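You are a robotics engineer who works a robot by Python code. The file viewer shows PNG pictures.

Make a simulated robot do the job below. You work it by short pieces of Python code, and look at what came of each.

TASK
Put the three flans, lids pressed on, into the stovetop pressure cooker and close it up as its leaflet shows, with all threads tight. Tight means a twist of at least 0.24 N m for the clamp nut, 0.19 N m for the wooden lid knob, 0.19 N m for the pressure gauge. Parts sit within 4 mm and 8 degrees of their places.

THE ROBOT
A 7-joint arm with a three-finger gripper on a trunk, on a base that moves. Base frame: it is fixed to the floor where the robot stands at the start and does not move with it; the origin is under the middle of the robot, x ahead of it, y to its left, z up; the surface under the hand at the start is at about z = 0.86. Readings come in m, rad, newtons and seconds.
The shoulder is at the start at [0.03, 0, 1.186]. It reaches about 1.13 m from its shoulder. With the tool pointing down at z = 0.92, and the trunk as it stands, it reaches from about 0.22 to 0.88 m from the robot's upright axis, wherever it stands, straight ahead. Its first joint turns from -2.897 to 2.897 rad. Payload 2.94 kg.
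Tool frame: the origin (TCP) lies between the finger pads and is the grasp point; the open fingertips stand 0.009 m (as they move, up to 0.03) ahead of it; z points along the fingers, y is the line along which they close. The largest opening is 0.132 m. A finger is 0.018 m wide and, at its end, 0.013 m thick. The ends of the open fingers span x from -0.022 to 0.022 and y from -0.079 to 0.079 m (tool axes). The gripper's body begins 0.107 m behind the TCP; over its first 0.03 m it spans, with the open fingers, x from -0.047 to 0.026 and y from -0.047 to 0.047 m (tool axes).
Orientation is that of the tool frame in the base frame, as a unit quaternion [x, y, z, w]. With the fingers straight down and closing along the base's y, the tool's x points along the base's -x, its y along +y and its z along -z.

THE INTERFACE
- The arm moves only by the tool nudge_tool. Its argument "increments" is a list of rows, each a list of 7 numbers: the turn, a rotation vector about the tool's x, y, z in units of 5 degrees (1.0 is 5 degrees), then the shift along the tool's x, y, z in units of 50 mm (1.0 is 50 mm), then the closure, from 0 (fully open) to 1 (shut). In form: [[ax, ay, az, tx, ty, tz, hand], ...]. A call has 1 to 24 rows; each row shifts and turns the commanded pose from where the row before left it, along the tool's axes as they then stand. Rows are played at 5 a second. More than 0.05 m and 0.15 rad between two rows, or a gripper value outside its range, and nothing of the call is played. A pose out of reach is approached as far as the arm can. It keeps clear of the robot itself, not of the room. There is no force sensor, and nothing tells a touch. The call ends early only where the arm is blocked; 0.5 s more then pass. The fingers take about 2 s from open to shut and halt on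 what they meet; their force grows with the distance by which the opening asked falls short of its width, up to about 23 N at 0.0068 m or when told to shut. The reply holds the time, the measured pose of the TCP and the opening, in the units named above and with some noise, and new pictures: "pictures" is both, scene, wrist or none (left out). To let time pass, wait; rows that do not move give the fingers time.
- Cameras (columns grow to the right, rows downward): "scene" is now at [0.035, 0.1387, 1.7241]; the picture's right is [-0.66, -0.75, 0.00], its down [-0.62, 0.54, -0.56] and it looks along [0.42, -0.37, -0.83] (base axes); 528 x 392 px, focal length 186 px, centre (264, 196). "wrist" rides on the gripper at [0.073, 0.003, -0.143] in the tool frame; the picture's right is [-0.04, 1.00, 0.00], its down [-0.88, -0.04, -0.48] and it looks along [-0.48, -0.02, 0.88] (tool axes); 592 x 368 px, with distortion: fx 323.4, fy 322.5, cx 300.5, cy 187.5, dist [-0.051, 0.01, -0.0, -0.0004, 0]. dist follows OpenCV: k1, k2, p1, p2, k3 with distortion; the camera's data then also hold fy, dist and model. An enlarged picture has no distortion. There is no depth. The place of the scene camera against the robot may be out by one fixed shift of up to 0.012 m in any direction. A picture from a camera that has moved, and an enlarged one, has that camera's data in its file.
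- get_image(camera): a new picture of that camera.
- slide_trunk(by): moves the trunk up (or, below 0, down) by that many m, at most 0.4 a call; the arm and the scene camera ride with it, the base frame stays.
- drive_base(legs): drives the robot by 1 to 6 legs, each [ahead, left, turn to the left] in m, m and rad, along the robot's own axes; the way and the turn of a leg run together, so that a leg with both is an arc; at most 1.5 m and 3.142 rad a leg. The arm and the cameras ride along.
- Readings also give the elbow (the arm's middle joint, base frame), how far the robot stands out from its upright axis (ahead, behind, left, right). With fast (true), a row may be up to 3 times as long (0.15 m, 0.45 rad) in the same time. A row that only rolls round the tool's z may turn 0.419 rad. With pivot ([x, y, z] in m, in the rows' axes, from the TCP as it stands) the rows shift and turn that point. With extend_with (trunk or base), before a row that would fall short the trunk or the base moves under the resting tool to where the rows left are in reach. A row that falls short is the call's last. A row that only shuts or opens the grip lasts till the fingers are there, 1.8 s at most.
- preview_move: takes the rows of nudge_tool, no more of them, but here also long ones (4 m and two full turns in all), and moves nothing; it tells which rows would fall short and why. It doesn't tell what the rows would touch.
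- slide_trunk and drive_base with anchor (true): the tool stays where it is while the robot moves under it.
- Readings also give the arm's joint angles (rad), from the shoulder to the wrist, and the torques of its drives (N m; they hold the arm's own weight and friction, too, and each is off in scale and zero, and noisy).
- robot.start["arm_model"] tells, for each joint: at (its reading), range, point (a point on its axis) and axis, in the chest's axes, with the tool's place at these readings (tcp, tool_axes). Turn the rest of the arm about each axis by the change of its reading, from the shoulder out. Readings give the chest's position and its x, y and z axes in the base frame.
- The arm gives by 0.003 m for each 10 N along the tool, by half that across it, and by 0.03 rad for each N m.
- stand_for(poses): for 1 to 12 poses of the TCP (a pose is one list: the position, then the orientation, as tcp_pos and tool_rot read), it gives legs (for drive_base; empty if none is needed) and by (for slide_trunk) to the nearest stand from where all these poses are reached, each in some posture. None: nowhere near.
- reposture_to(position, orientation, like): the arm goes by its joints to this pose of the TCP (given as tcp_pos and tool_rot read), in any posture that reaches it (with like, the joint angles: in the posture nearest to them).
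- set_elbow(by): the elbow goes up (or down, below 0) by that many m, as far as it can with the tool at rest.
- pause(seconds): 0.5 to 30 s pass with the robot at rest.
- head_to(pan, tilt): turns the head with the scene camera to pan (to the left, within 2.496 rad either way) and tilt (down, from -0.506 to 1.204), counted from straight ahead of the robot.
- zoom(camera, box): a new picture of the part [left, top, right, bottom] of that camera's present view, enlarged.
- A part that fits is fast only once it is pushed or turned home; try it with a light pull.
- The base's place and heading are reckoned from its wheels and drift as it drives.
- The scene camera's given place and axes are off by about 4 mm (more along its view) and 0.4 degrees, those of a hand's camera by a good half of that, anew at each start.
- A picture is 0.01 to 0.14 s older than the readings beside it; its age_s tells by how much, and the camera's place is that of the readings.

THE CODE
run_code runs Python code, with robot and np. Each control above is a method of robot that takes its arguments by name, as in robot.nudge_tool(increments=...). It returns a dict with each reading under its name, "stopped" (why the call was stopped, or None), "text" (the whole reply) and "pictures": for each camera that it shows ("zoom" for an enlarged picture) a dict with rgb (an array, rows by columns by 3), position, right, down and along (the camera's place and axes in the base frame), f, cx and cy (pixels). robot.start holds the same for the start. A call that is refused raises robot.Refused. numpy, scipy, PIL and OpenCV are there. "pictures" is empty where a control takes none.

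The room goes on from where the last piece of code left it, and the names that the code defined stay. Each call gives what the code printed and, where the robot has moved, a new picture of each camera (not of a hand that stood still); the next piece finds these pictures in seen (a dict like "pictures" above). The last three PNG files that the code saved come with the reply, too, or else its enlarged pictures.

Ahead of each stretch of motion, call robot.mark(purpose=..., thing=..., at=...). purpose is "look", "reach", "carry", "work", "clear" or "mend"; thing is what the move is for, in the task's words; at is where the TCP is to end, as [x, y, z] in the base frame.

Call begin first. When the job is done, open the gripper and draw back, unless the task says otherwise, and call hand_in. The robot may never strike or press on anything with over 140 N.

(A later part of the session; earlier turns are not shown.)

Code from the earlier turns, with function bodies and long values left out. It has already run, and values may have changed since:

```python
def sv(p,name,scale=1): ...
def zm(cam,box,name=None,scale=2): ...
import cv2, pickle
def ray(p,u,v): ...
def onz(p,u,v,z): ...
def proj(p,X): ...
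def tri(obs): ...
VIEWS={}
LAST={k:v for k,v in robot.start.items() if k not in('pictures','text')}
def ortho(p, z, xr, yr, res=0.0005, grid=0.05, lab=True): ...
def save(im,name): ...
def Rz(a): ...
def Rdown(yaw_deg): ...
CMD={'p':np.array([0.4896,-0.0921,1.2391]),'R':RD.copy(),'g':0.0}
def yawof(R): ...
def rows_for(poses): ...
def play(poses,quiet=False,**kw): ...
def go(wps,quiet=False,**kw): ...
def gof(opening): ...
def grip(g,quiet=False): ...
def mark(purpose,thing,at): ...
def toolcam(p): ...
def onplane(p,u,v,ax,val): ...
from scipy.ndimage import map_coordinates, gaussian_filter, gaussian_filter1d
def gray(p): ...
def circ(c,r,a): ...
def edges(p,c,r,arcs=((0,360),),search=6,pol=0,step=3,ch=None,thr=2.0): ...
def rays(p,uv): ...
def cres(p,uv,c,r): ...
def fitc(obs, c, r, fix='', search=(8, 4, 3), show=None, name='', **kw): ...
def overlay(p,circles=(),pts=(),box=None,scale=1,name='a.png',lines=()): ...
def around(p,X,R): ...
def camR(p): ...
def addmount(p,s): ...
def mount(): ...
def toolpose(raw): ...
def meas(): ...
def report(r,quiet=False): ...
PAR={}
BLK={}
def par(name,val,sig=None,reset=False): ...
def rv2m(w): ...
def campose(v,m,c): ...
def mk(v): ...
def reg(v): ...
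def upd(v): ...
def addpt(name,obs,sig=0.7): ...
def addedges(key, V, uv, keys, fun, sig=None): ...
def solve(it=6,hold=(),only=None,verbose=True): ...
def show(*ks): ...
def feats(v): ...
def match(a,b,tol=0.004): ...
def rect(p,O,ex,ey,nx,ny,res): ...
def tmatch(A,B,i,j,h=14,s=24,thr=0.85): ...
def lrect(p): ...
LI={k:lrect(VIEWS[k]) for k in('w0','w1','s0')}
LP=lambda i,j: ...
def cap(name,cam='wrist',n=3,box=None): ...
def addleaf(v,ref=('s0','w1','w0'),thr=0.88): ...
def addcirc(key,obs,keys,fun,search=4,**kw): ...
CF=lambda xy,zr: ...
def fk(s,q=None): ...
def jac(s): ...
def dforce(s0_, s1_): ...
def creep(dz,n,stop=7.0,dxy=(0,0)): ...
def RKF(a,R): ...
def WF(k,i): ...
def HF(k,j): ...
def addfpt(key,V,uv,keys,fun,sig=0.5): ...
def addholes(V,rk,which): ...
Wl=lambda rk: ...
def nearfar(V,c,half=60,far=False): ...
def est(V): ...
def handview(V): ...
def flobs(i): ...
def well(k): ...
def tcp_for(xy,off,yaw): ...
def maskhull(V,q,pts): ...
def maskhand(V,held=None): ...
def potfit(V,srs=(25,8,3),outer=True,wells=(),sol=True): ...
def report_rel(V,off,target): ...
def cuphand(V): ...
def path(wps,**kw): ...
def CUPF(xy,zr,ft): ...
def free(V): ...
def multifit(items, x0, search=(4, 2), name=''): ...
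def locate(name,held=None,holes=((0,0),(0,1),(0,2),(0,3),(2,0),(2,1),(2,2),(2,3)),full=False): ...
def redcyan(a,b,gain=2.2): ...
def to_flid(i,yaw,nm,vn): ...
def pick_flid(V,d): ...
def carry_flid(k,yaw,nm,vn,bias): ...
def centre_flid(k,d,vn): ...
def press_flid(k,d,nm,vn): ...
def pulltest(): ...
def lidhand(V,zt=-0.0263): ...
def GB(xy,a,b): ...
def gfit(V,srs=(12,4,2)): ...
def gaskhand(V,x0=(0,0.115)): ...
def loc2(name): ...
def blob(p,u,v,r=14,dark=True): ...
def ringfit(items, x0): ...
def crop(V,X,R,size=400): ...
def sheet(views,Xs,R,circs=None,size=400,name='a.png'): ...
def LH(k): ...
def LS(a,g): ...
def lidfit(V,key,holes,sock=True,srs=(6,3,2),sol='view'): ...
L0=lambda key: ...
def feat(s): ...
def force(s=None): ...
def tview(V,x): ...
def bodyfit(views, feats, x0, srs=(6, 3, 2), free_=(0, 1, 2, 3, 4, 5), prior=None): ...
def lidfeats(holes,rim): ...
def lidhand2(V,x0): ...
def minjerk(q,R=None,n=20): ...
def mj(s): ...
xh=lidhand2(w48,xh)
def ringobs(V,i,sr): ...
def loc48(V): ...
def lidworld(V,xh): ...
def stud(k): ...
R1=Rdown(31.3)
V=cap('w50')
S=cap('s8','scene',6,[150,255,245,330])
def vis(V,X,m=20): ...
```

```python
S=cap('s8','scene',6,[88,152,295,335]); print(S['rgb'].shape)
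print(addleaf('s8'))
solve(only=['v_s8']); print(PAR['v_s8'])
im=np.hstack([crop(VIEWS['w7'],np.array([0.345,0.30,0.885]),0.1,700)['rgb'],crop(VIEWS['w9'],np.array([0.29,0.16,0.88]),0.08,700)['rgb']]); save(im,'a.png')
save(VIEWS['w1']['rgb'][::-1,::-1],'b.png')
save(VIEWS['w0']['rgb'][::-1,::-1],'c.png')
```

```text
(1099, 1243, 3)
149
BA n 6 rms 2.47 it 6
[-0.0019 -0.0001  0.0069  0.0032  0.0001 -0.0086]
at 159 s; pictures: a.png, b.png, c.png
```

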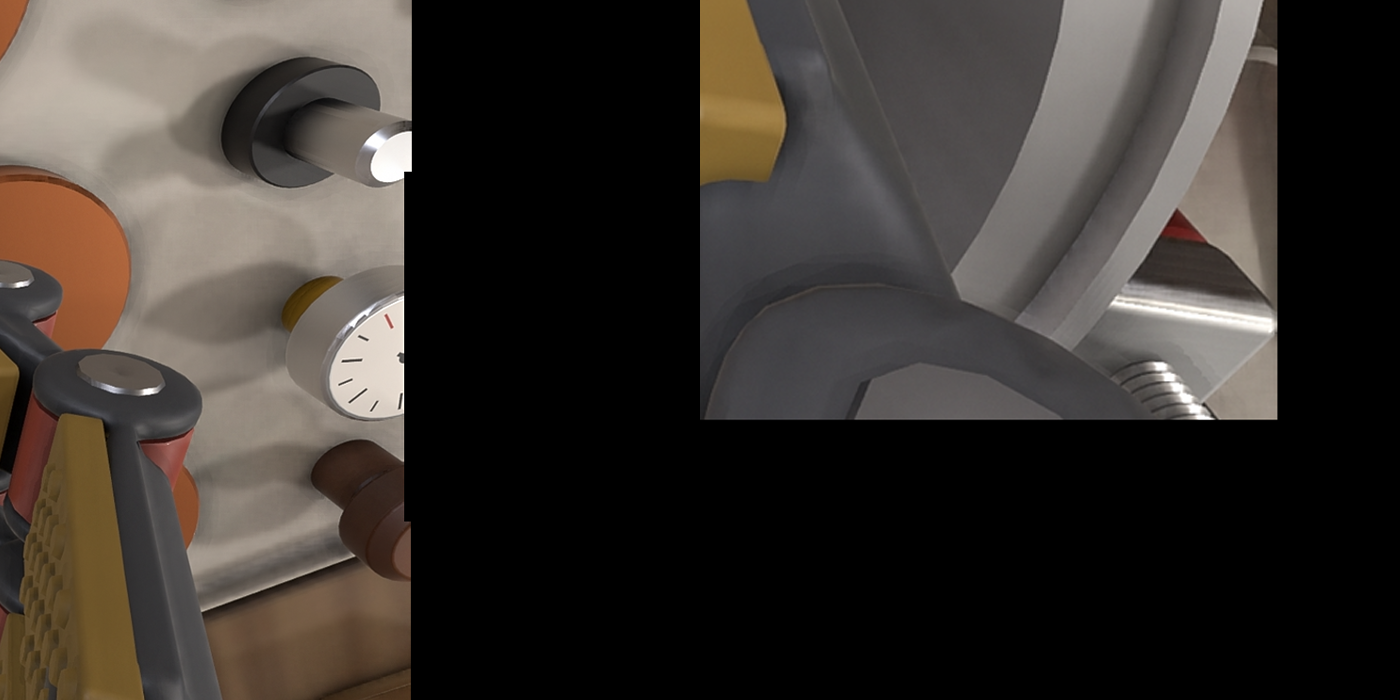

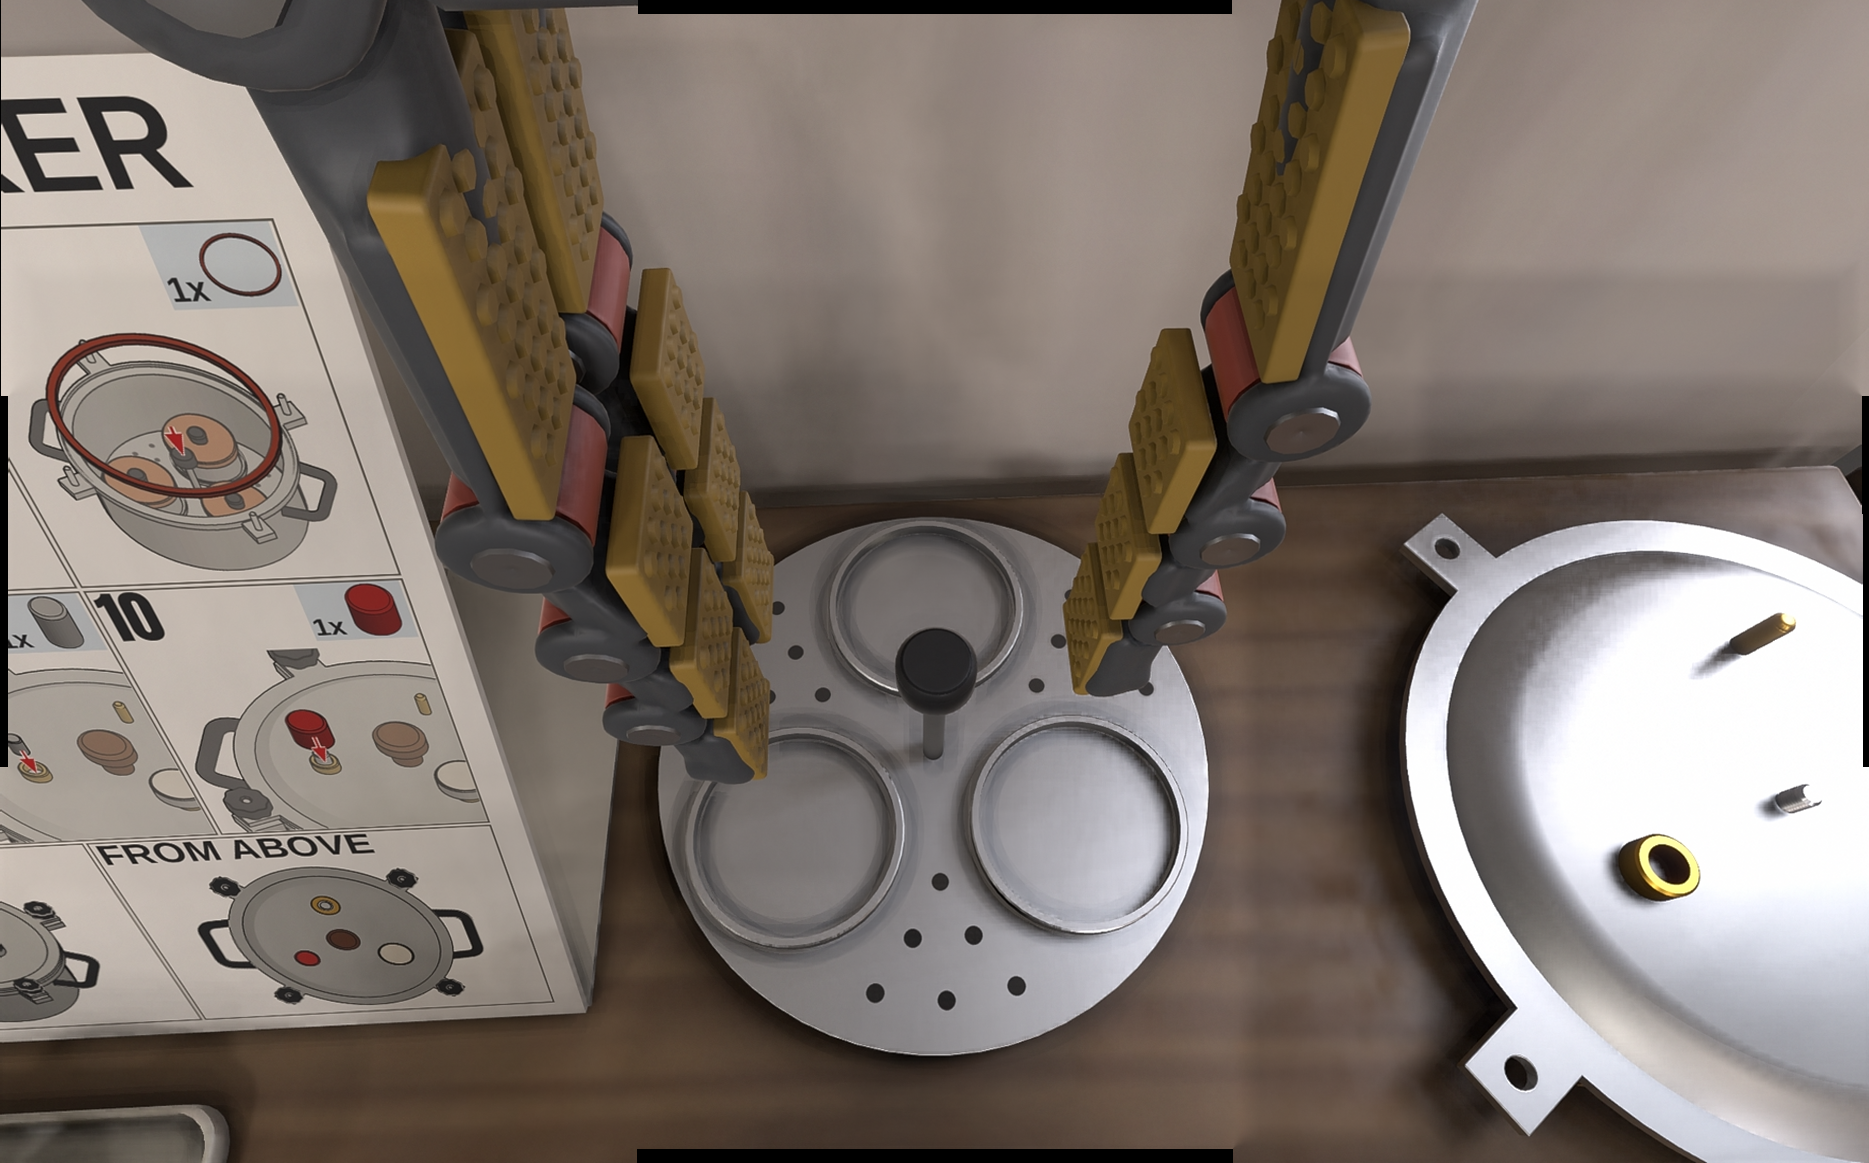

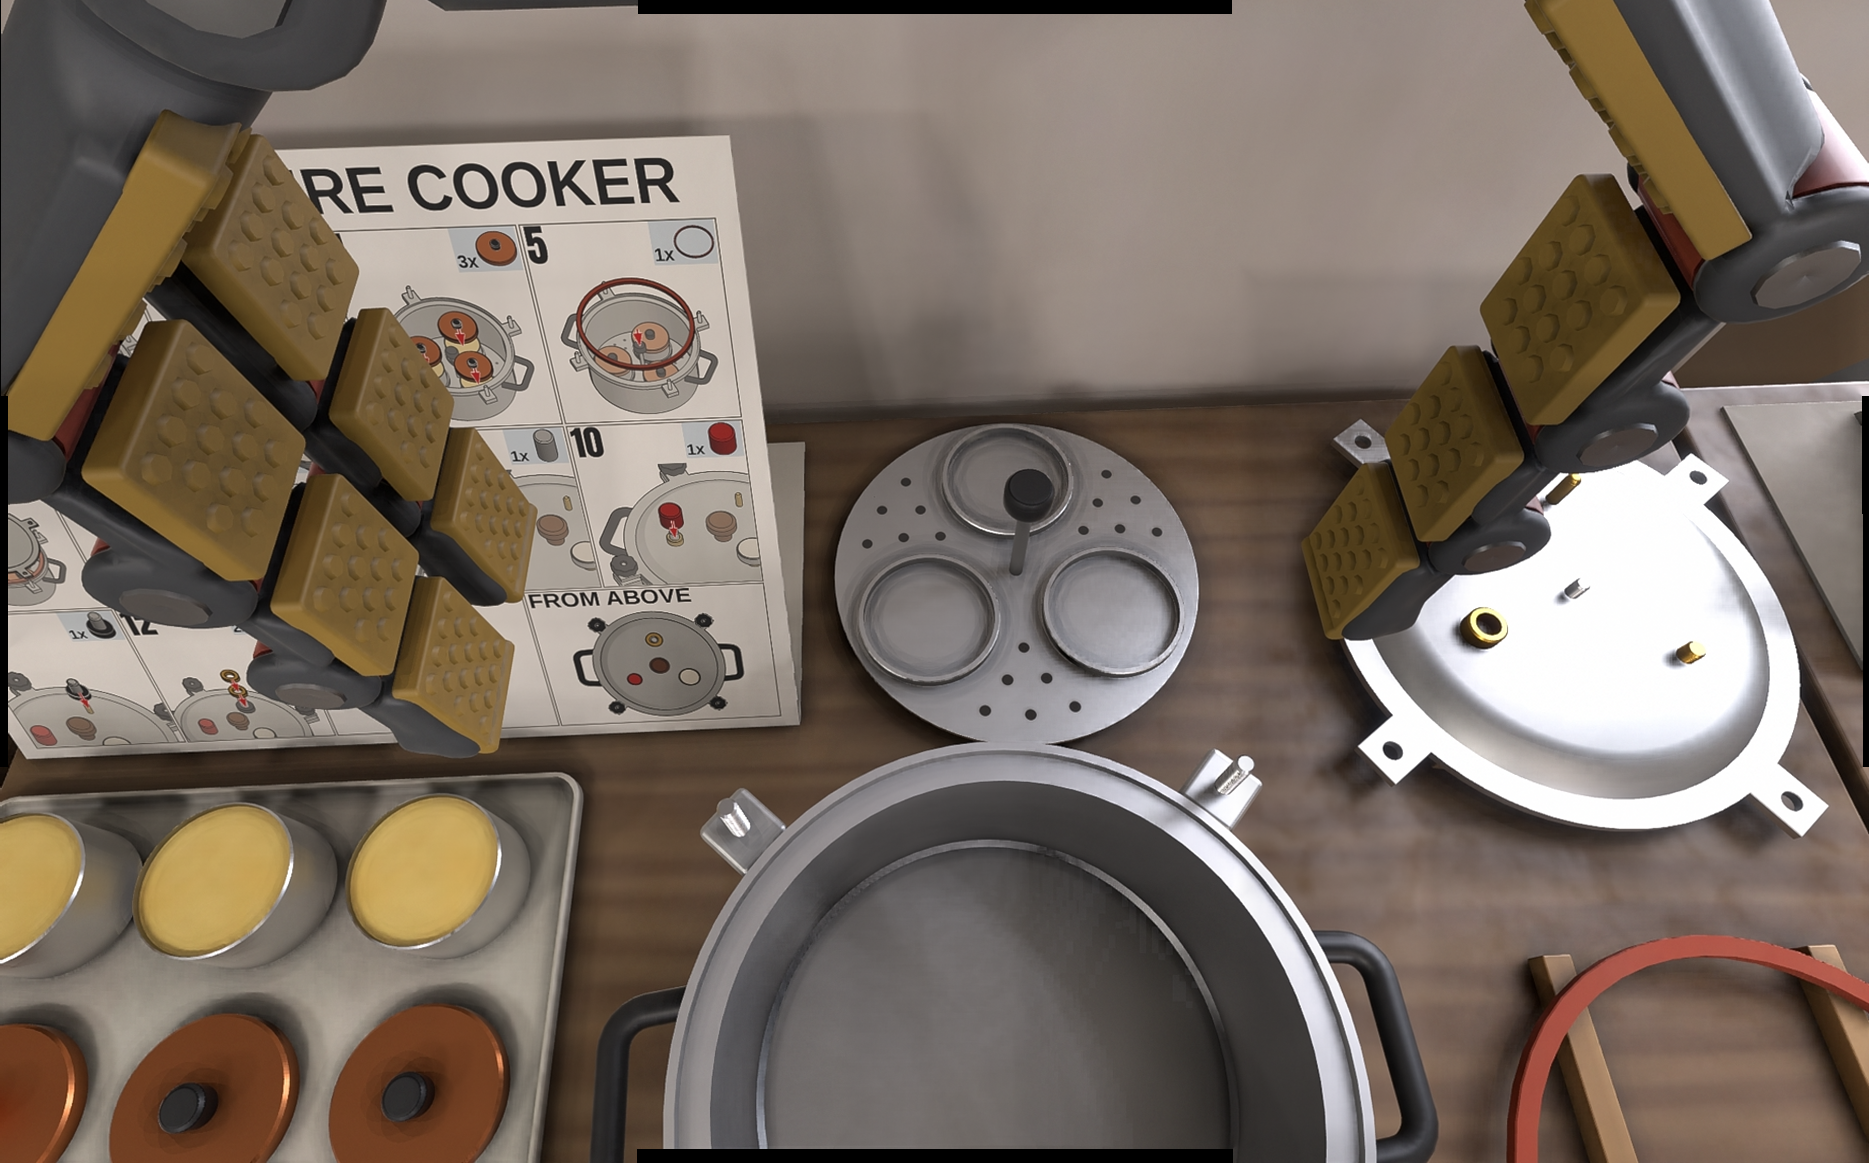

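```python
def resid(view):
    out=[]
    for k,(f,ks) in BLK.items():
        if k[1]==view:
            r=f(*[PAR[q] for q in ks]); out.append((k[0],r))
    return out
rs=resid('s8'); A=np.array([r for k,r in rs]); print(np.round(np.percentile(np.abs(A),[25,50,75,90],axis=0),2))
print(np.round(A[:25].T,1))
print(S['f'],S['raw'],VIEWS['s0']['raw'],VIEWS['s0']['f'],PAR['ms'])
save(LI['s8'] if LI['s8'].ndim==3 else np.dstack([LI['s8']]*3).astype('uint8'),'a.png'); save(S['rgb'],'b.png')
```

```text
[[ 2.05  0.97]
 [ 4.27  3.09]
 [ 6.17 16.82]
 [ 7.73 18.1 ]]
[[  6.2  -0.9   5.6  -0.3   6.6   6.4   0.5  -8.9   6.    6.3  -3.2  -2.4   6.    2.5   3.8  -3.9   0.9   6.3  -6.5   6.9  -1.6  -1.7   6.8 -12.4
   -2.5]
 [ 17.2  -3.5  17.2  -3.7  17.5  18.6  -3.3   0.2  17.2  18.3  -4.5  -4.6  16.7  16.   16.9  -1.4  -3.1  18.8  -1.9  19.1  -1.   -4.3  18.9  -0.6
    0.7]]
1117.8000000000002 {'position': array([0.0331, 0.1388, 1.7253]), 'right': array([-0.6578, -0.7532,  0.0017]), 'down': array([-0.6222,  0.5421, -0.5648]), 'along': array([ 0.4245, -0.3726, -0.8252])} {'position': array([0.035 , 0.1387, 1.7241]), 'right': array([-0.6578, -0.7532,  0.0024]), 'down': array([-0.6228,  0.5422, -0.5641]), 'along': array([ 0.4236, -0.3726, -0.8257])} 931.5 [-0.0041 -0.0116 -0.0114 -0.0028  0.0057  0.    ]
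code88:11: RuntimeWarning: invalid value encountered in cast
  save(LI['s8'] if LI['s8'].ndim==3 else np.dstack([LI['s8']]*3).astype('uint8'),'a.png'); save(S['rgb'],'b.png')
at 159 s; pictures: a.png, b.png
```

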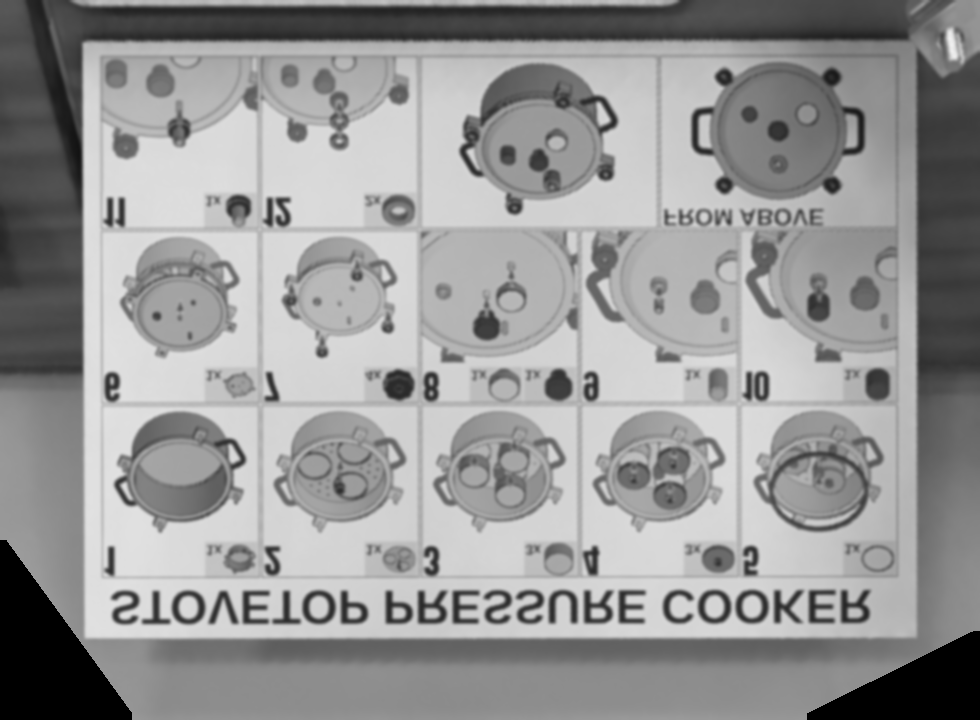

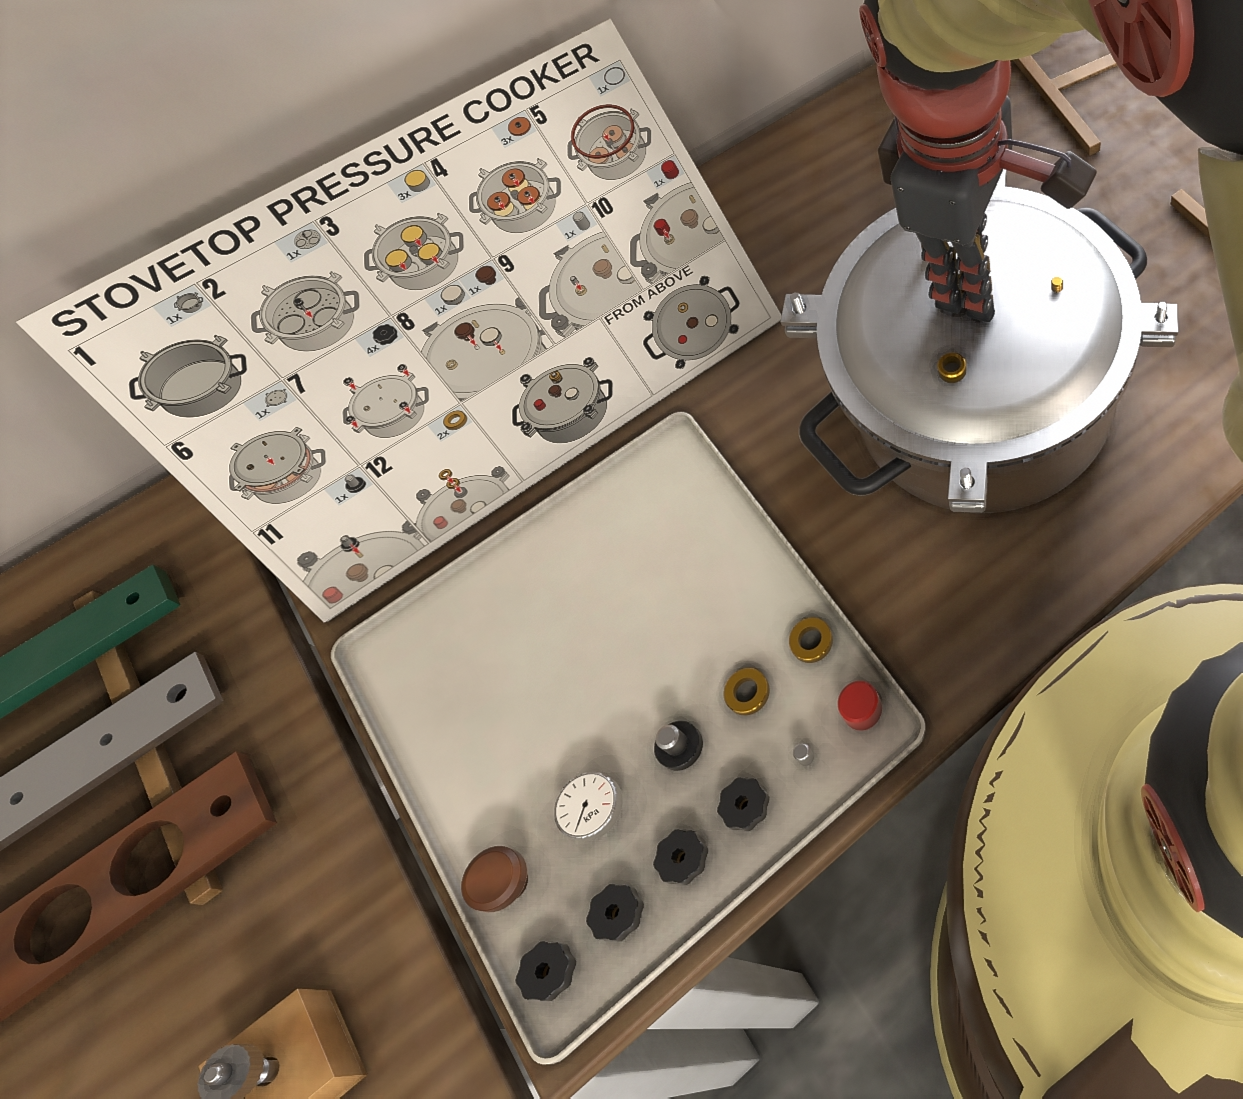

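```python
for k in [k for k in BLK if k[0]=='ring0']: del BLK[k]
PAR['v_s8'][:]=0; upd(S)
lfs=[k for k in PAR if k.startswith('lf')]
solve(only=lfs,verbose=True); solve(only=['v_s8']+lfs); print(PAR['v_s8'])
rs=resid('s8'); A=np.array([r for k,r in rs]); print(np.round(np.percentile(np.abs(A),[25,50,75,90],axis=0),2))
print([k for k in BLK if 'ring' in k[0]])
overlay(S,[(*PAR['ring1'],0.8772,0.0087),(*PAR['ring1'],0.8772,0.0165),(0.4213,-0.1237,0.9938,0.1269)]+[(*stud(k),0.004) for k in range(4)],box=[660,150,1243,800],scale=2,name='a.png')
```

```text
BA n 453 rms 0.37 it 6
BA n 459 rms 0.33 it 6
[ 0.0002 -0.     -0.0006  0.0001 -0.0001 -0.0001]
[[0.03 0.03]
 [0.07 0.07]
 [0.13 0.13]
 [0.2  0.28]]
[('ring1', 'w4'), ('ring1', 'w11'), ('ring1', 'w25'), ('ring1', 'w48')]
at 159 s; pictures: a.png
```

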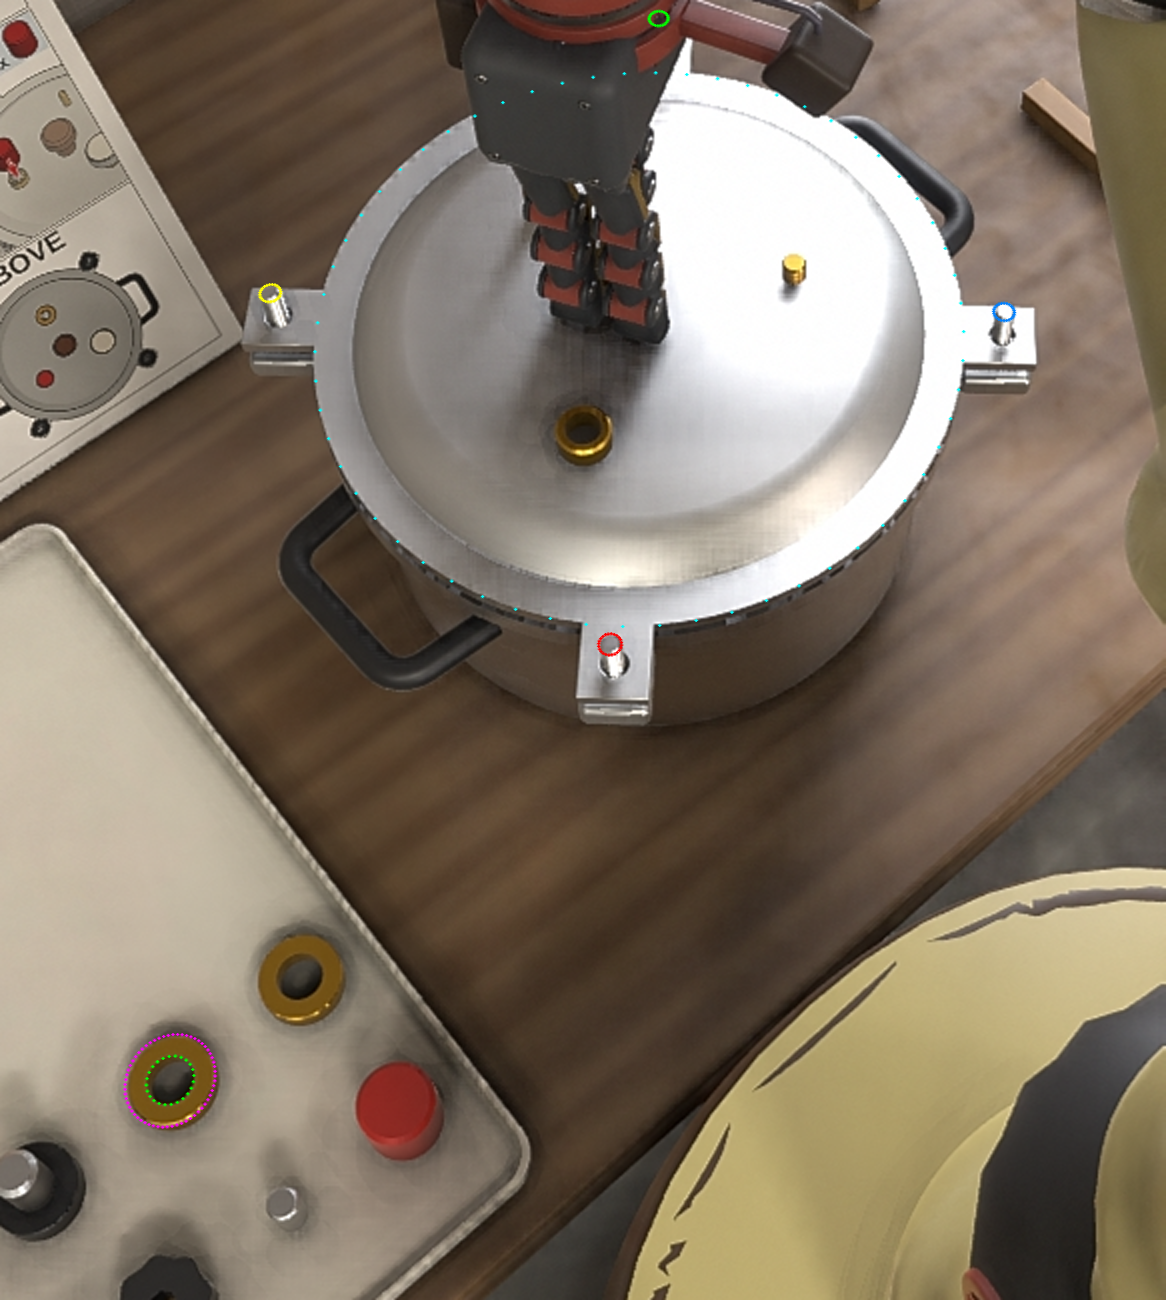

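```python
nuts0=[(0.279,0.220),(0.279,0.270),(0.279,0.320),(0.279,0.370)]
save(np.hstack([crop(S,np.array([*n,0.882]),0.028,450)['rgb'] for n in nuts0]),'a.png')
# leaflet icon places
def LX(i,j): return LP(i,j)
best=[]
for nm,(i,j) in dict(nut=(398,385),p7=(340,295),nut9=(603,255),knob=(558,385),gauge=(503,385),pin=(718,385),wt=(238,208),fin=(540,135)).items():
    X=LP(i,j); c=sorted([(V['f']/np.linalg.norm(X-V['position']),k) for k,V in VIEWS.items() if vis(V,X,40)])[::-1][:8]; print(nm,X,[(k,int(s)) for s,k in c])
```

```text
nut [0.6815 0.231  1.0242] [('w0', 1775), ('s8', 1154), ('s0', 963)]
p7 [0.6592 0.26   0.9851] [('w11', 4536), ('w0', 1672), ('s8', 1133), ('s0', 945)]
nut9 [0.6493 0.1285 0.9678] [('w8', 5125), ('w7', 4309), ('w4', 1942), ('w0', 1863), ('s2', 1136), ('s8', 1133), ('s0', 945)]
knob [0.6815 0.151  1.0242] [('w4', 1940), ('w0', 1925), ('s2', 1163), ('s8', 1159), ('s0', 968)]
gauge [0.6815 0.1785 1.0242] [('w4', 1881), ('w0', 1874), ('s2', 1162), ('s8', 1158), ('s0', 967)]
pin [0.6815 0.071  1.0242] [('w4', 2103), ('w0', 2061), ('s2', 1159), ('s8', 1156), ('s0', 965)]
wt [0.6376 0.311  0.9474] [('w11', 4445), ('w14', 4075), ('w0', 1541), ('s8', 1106), ('s0', 923)]
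fin [0.6195 0.16   0.9156] [('w8', 4688), ('w12', 4101), ('w7', 3834), ('w11', 3579), ('w14', 3206), ('w5', 2159), ('w50', 2023), ('w49', 1976)]
at 159 s; pictures: a.png
```

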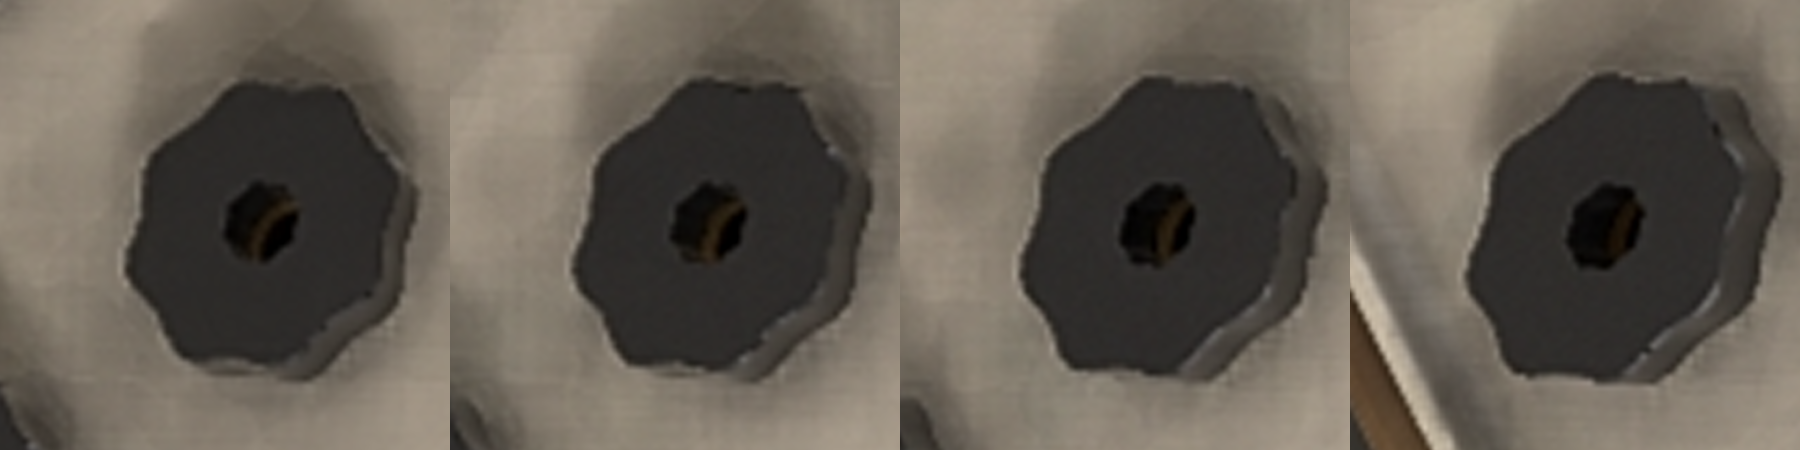

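```python
def rot180(im): return im[::-1,::-1]
a=rot180(crop(VIEWS['w11'],LP(340,295),0.04,800)['rgb']); b=rot180(crop(VIEWS['w8'],LP(640,275),0.04,800)['rgb'])
save(np.hstack([a,b]),'a.png')
a=rot180(crop(VIEWS['w8'],LP(540,135),0.045,800)['rgb']); b=rot180(crop(VIEWS['w11'],LP(260,135),0.075,800)['rgb'])
save(np.hstack([a,b]),'b.png')
# top view of nuts
def ortho(V,c,z,R=0.03,n=450):
    s=np.linspace(R,-R,n); X,Y=np.meshgrid(c[0]+s,c[1]+s,indexing='ij'); P=np.stack([X,Y,np.full_like(X,z)],-1).reshape(-1,3)
    uv=proj(V,P).reshape(n,n,2).astype('float32'); return cv2.remap(V['rgb'],uv[...,0],uv[...,1],cv2.INTER_CUBIC)
save(np.hstack([ortho(S,n,0.888) for n in nuts0]),'c.png')
```

```text
at 159 s; pictures: a.png, b.png, c.png
```

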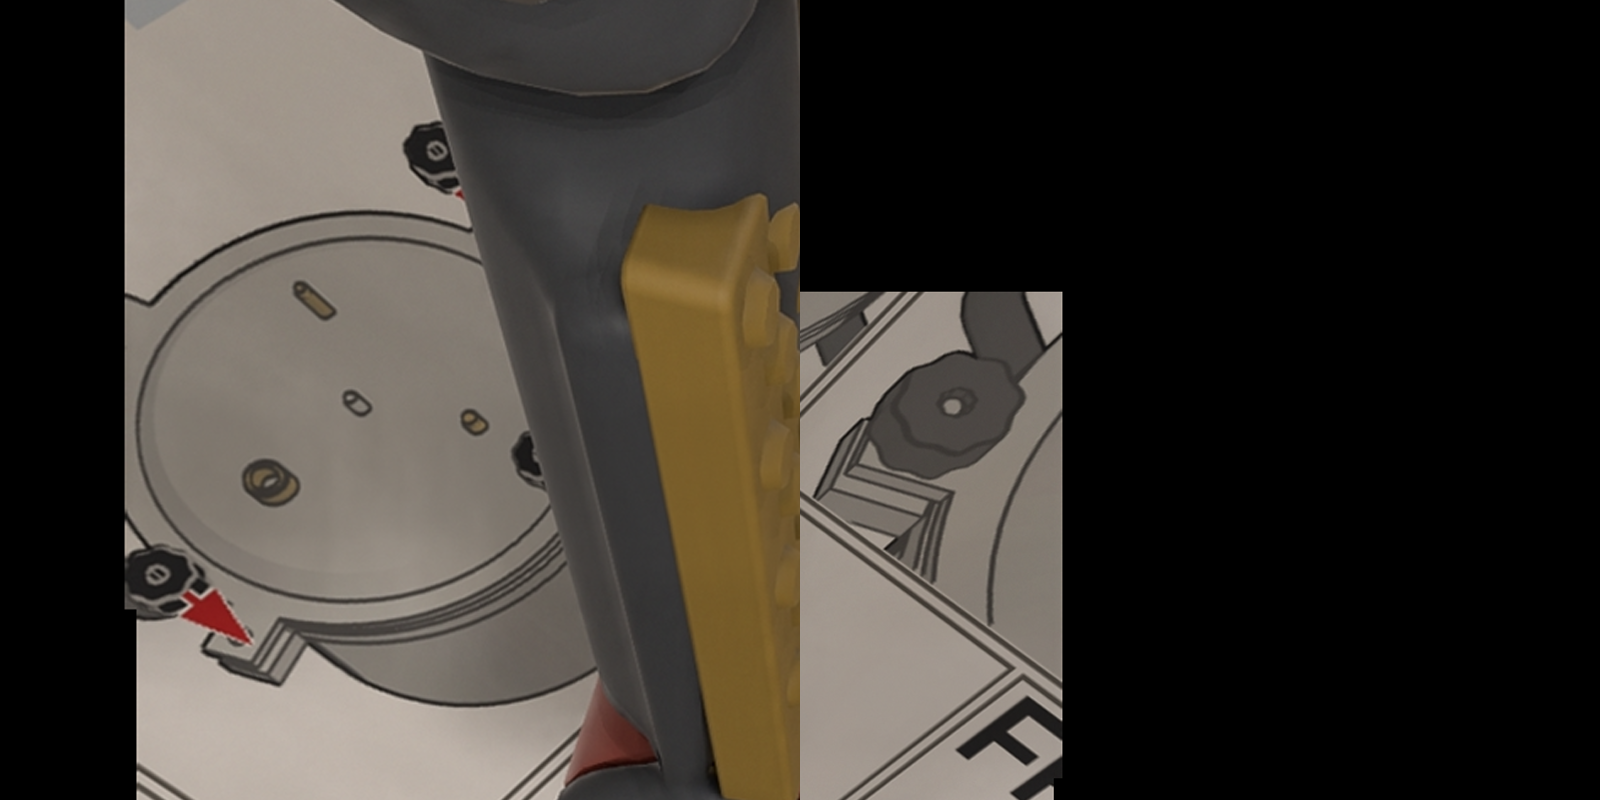

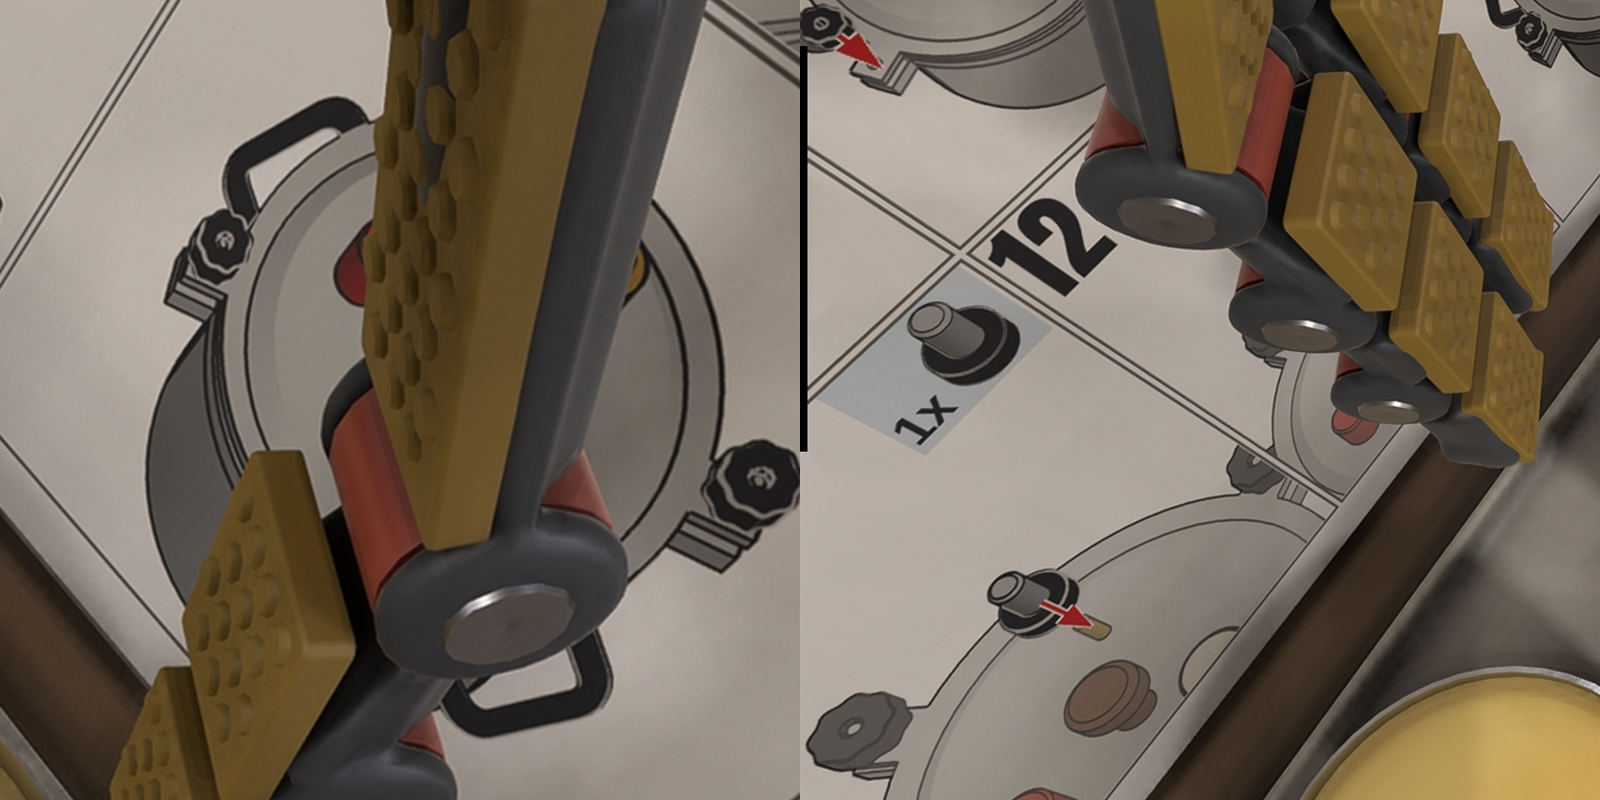

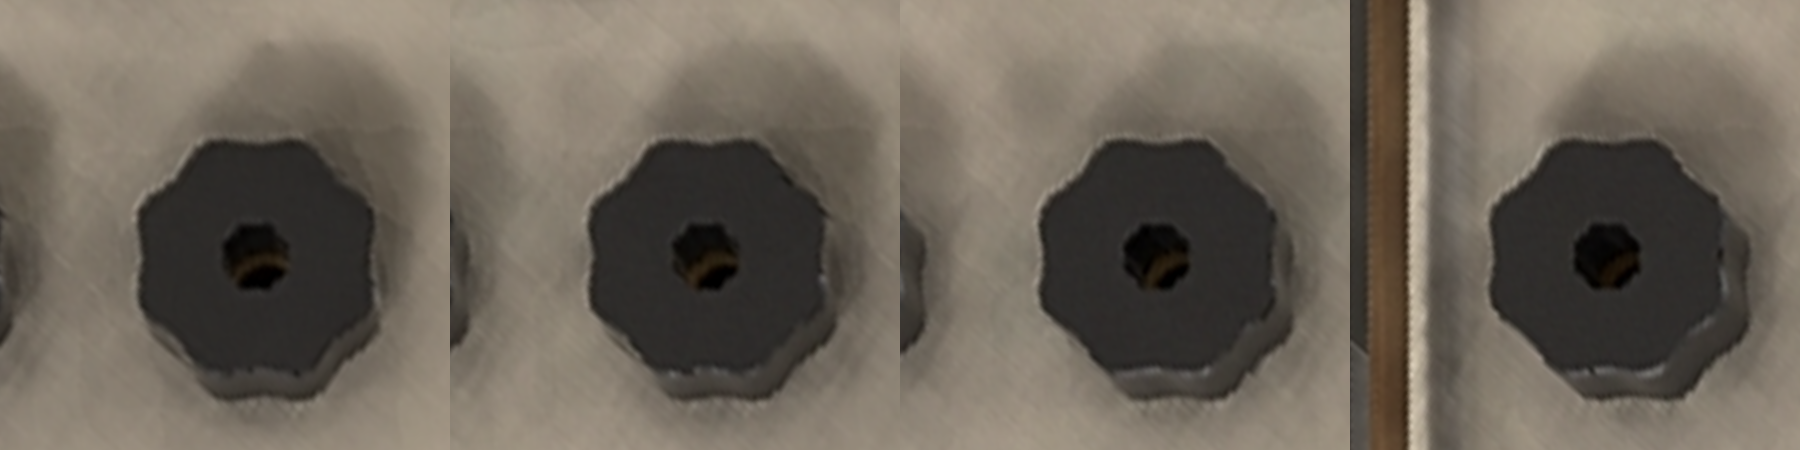

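```python
par('lid2',[0.4213,-0.1237,0.9938,np.radians(2.2)])
mark('clear','pot lid',[0.427,-0.119,1.07])
p=CMD['p'].copy(); p[2]=1.0338
play([(p,CMD['R'],1.0),(p,CMD['R'],gof(0.017))]); print(force())
if LAST['opening']>0.011:
    mark('reach','clamp nut',[0.2748,0.2148,0.904])
    go([(0.427,-0.119,1.08),(0.32,0.09,1.07),(0.2748,0.2148,1.0),(0.2748,0.2148,0.955)],R=Rdown(91.4),g=gof(0.046),gspan=(0.08,0.5),rspan=(0.12,0.85),blend=0.035)
V=cap('w51'); sv(V,'a.png')
```

```text
t=160.3 p [ 0.4265 -0.1198  1.0352] err [-0.5 -1.   1.4] rd [ 0.1  0.  -0.4] rot [-0.16 -0.07  0.12] yaw 31.4 open 0.0170 q7 -0.84 tq [-0.09, -15.17, -16.29, -9.18, 0.11, 0.17, 0.25] 
[ 0.5748 -0.9908  3.8411]
t=164.1 p [0.2734 0.2157 0.9557] err [-1.4  0.9  0.7] rd [ 0.5  0.6 -0.9] rot [ 0.18  0.2  -0.18] yaw 91.2 open 0.0459 q7 -0.88 tq [0.43, -13.25, -16.49, -8.1, 0.08, 0.05, 0.22]
at 164 s; pictures: scene, wrist, a.png
```

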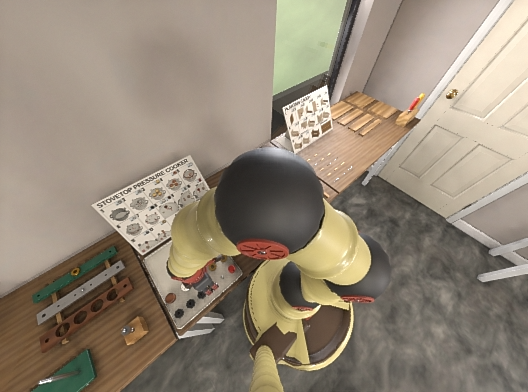

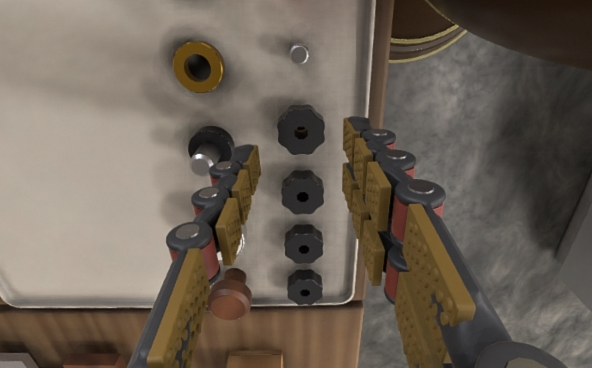

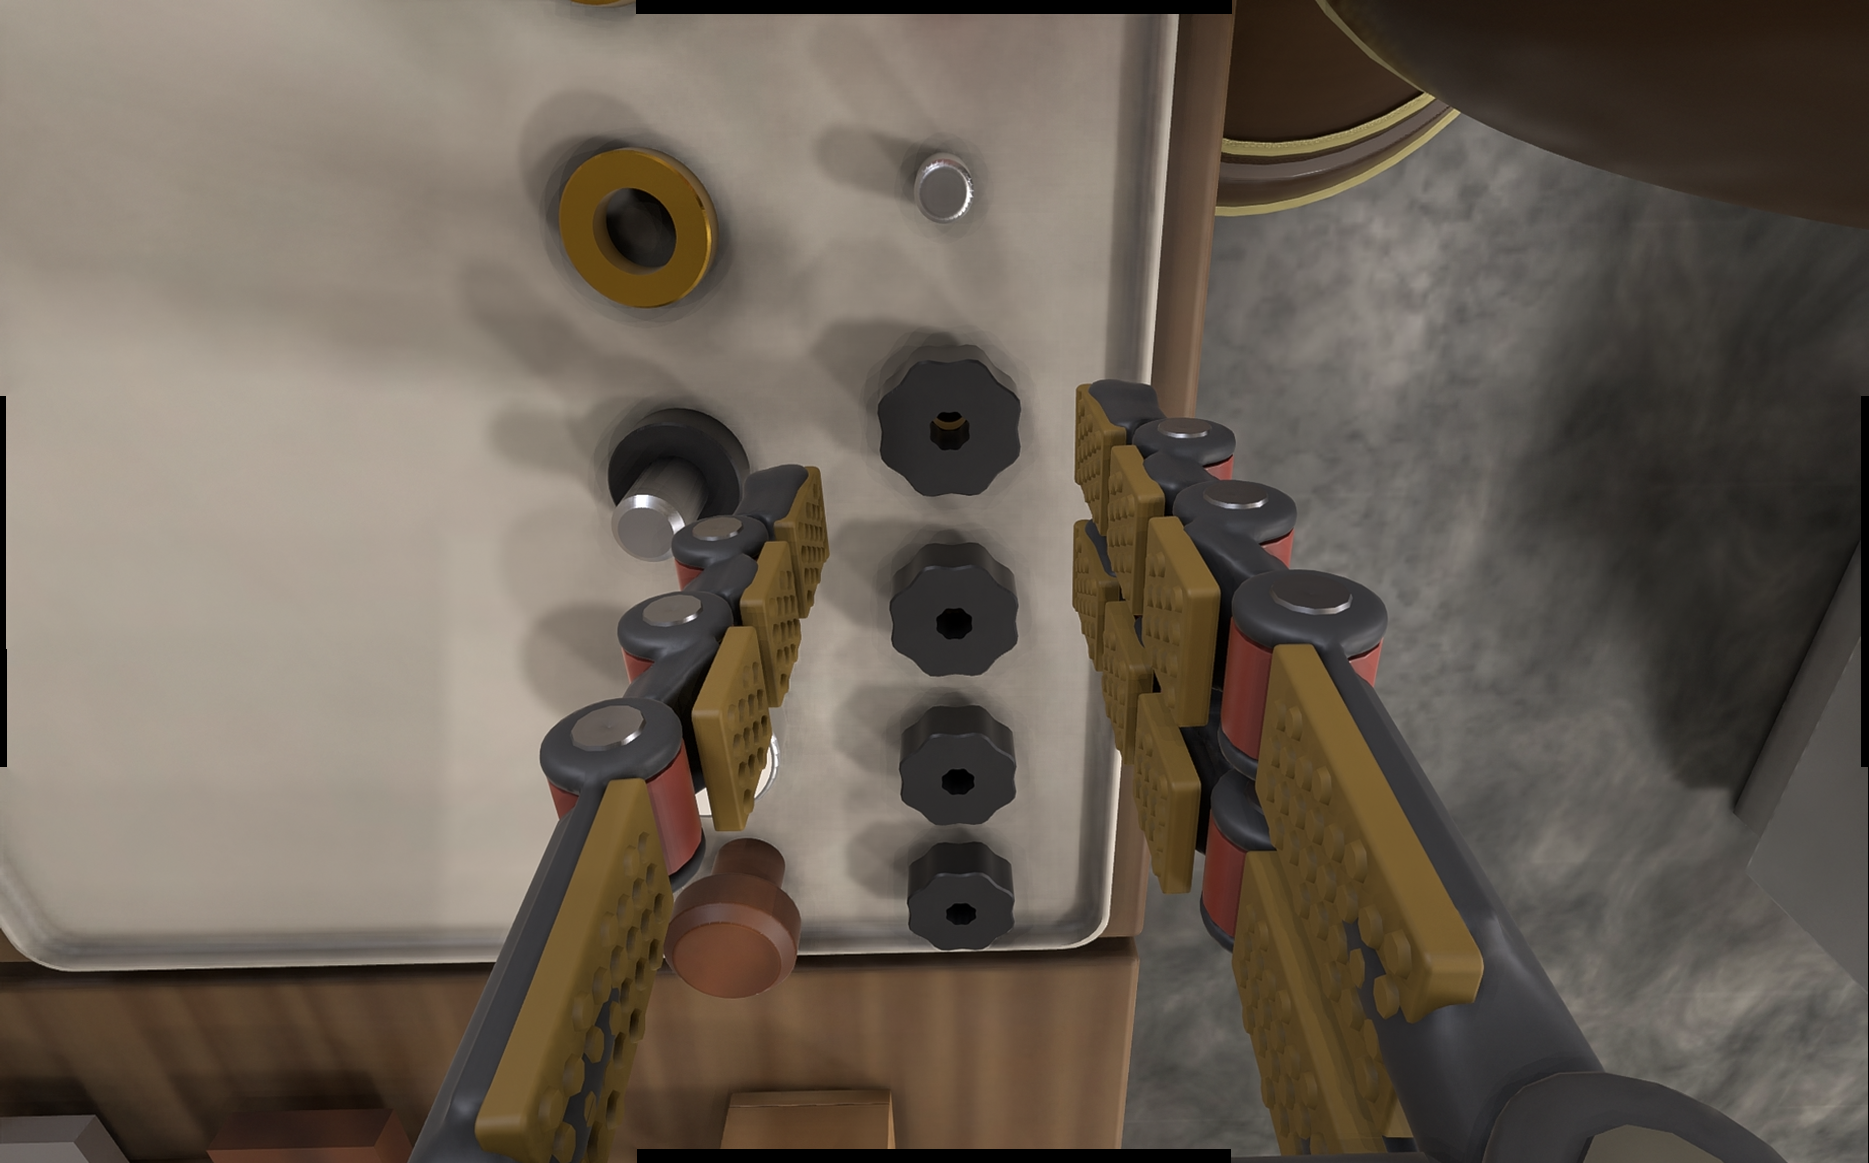

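```python
def rstar(th,yaw,sh): 
    u=8*(th-yaw); return sh[0]-sh[1]*np.cos(u)+sh[2]*np.cos(2*u)
def starpts(x,sh,a,dz=0): 
    r=rstar(a,x[3],sh); return np.stack([x[0]+r*np.cos(a),x[1]+r*np.sin(a),np.full_like(a,x[2]+dz)],1)
def cedges(p,fun,a,search=4,pol=0,thr=1.5,ch=None):
    # edges along any curve fun(a); normal points outward for a counter-clockwise curve seen from above
    X=fun(a); uv=proj(p,X); t=proj(p,fun(a+1e-3))-uv; t/=np.linalg.norm(t,axis=1)[:,None]; n=np.stack([-t[:,1],t[:,0]],1)
    G=gray(p); s=np.arange(-search-1,search+1.01,0.25); out=[]
    for u,nn,tt in zip(uv,n,t):
        P=u[None,None]+s[:,None,None]*nn+np.arange(-1,2)[None,:,None]*tt
        if P[...,0].min()<3 or P[...,1].min()<3 or P[...,0].max()>G.shape[1]-4 or P[...,1].max()>G.shape[0]-4: continue
        if 'valid' in p and not p['valid'][P[...,1].astype(int),P[...,0].astype(int)].all(): continue
        pr=np.stack([map_coordinates(G[...,k],[P[...,1],P[...,0]],order=1).mean(1) for k in range(3)],1)
        d=gaussian_filter1d(pr,2,axis=0,order=1,mode='nearest')*4
        m=np.linalg.norm(d,axis=1)/1.73 if pol==0 else pol*d.mean(1)
        i=4+np.argmax(m[4:-4])
        if m[i]<thr or i==4 or i==len(s)-5: continue
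        dd=0.5*(m[i-1]-m[i+1])/(m[i-1]-2*m[i]+m[i+1]-1e-9); out.append(u+(s[i]+dd*0.25)*nn)
    return np.array(out).reshape(-1,2)
def addstar(key,V,keys,fun,search=4,half=85):
    # fun(*params)->(x(4),shape); only the far half of the top's outline (a true silhouette)
    x,sh=fun(*[PAR[k] for k in keys]); d=x[:2]-V['position'][:2]; a0=np.arctan2(d[1],d[0])
    uv=cedges(V,lambda a:starpts(x,sh,a),a0+np.radians(np.arange(-half,half+1,4.)),search,pol=1)
    if len(uv)<5: BLK.pop((key,V['name']),None); return 0
    D=np.stack([(uv[:,0]-V['cx'])/V['f'],(uv[:,1]-V['cy'])/V['f'],np.ones(len(uv))],1)
    def f(m,c,*a):
        x,sh=fun(*a); P,R=campose(V,m,c); d=D@R.T; s=(x[2]-P[2])/d[:,2]; X=P+d*s[:,None]
        return (np.hypot(X[:,0]-x[0],X[:,1]-x[1])-rstar(np.arctan2(X[:,1]-x[1],X[:,0]-x[0]),x[3],sh))/s*V['f']/0.7
    BLK[(key,V['name'])]=(f,[mk(V),'v_'+V['name'],*keys]); return len(uv)
V=VIEWS['w51']; maskhand(V)
obs_w=[(949,431),(954,622),(958,781),(961,913)]
cs=[proj(S,np.array([0.2748,0.2158+0.05*i,0.888])) for i in range(4)]
for i in range(4):
    X=tri([(V,*obs_w[i]),(S,*cs[i])]); print(X)
```

```text
(array([0.2731, 0.2151, 0.8936]), array([0.0002, 0.0002]))
(array([0.2734, 0.265 , 0.8911]), array([0.0007, 0.0007]))
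(array([0.2734, 0.3149, 0.8905]), array([0.0007, 0.0007]))
(array([0.2735, 0.365 , 0.8899]), array([0.0008, 0.0008]))
at 164 s; pictures: none, as the robot has not moved
```

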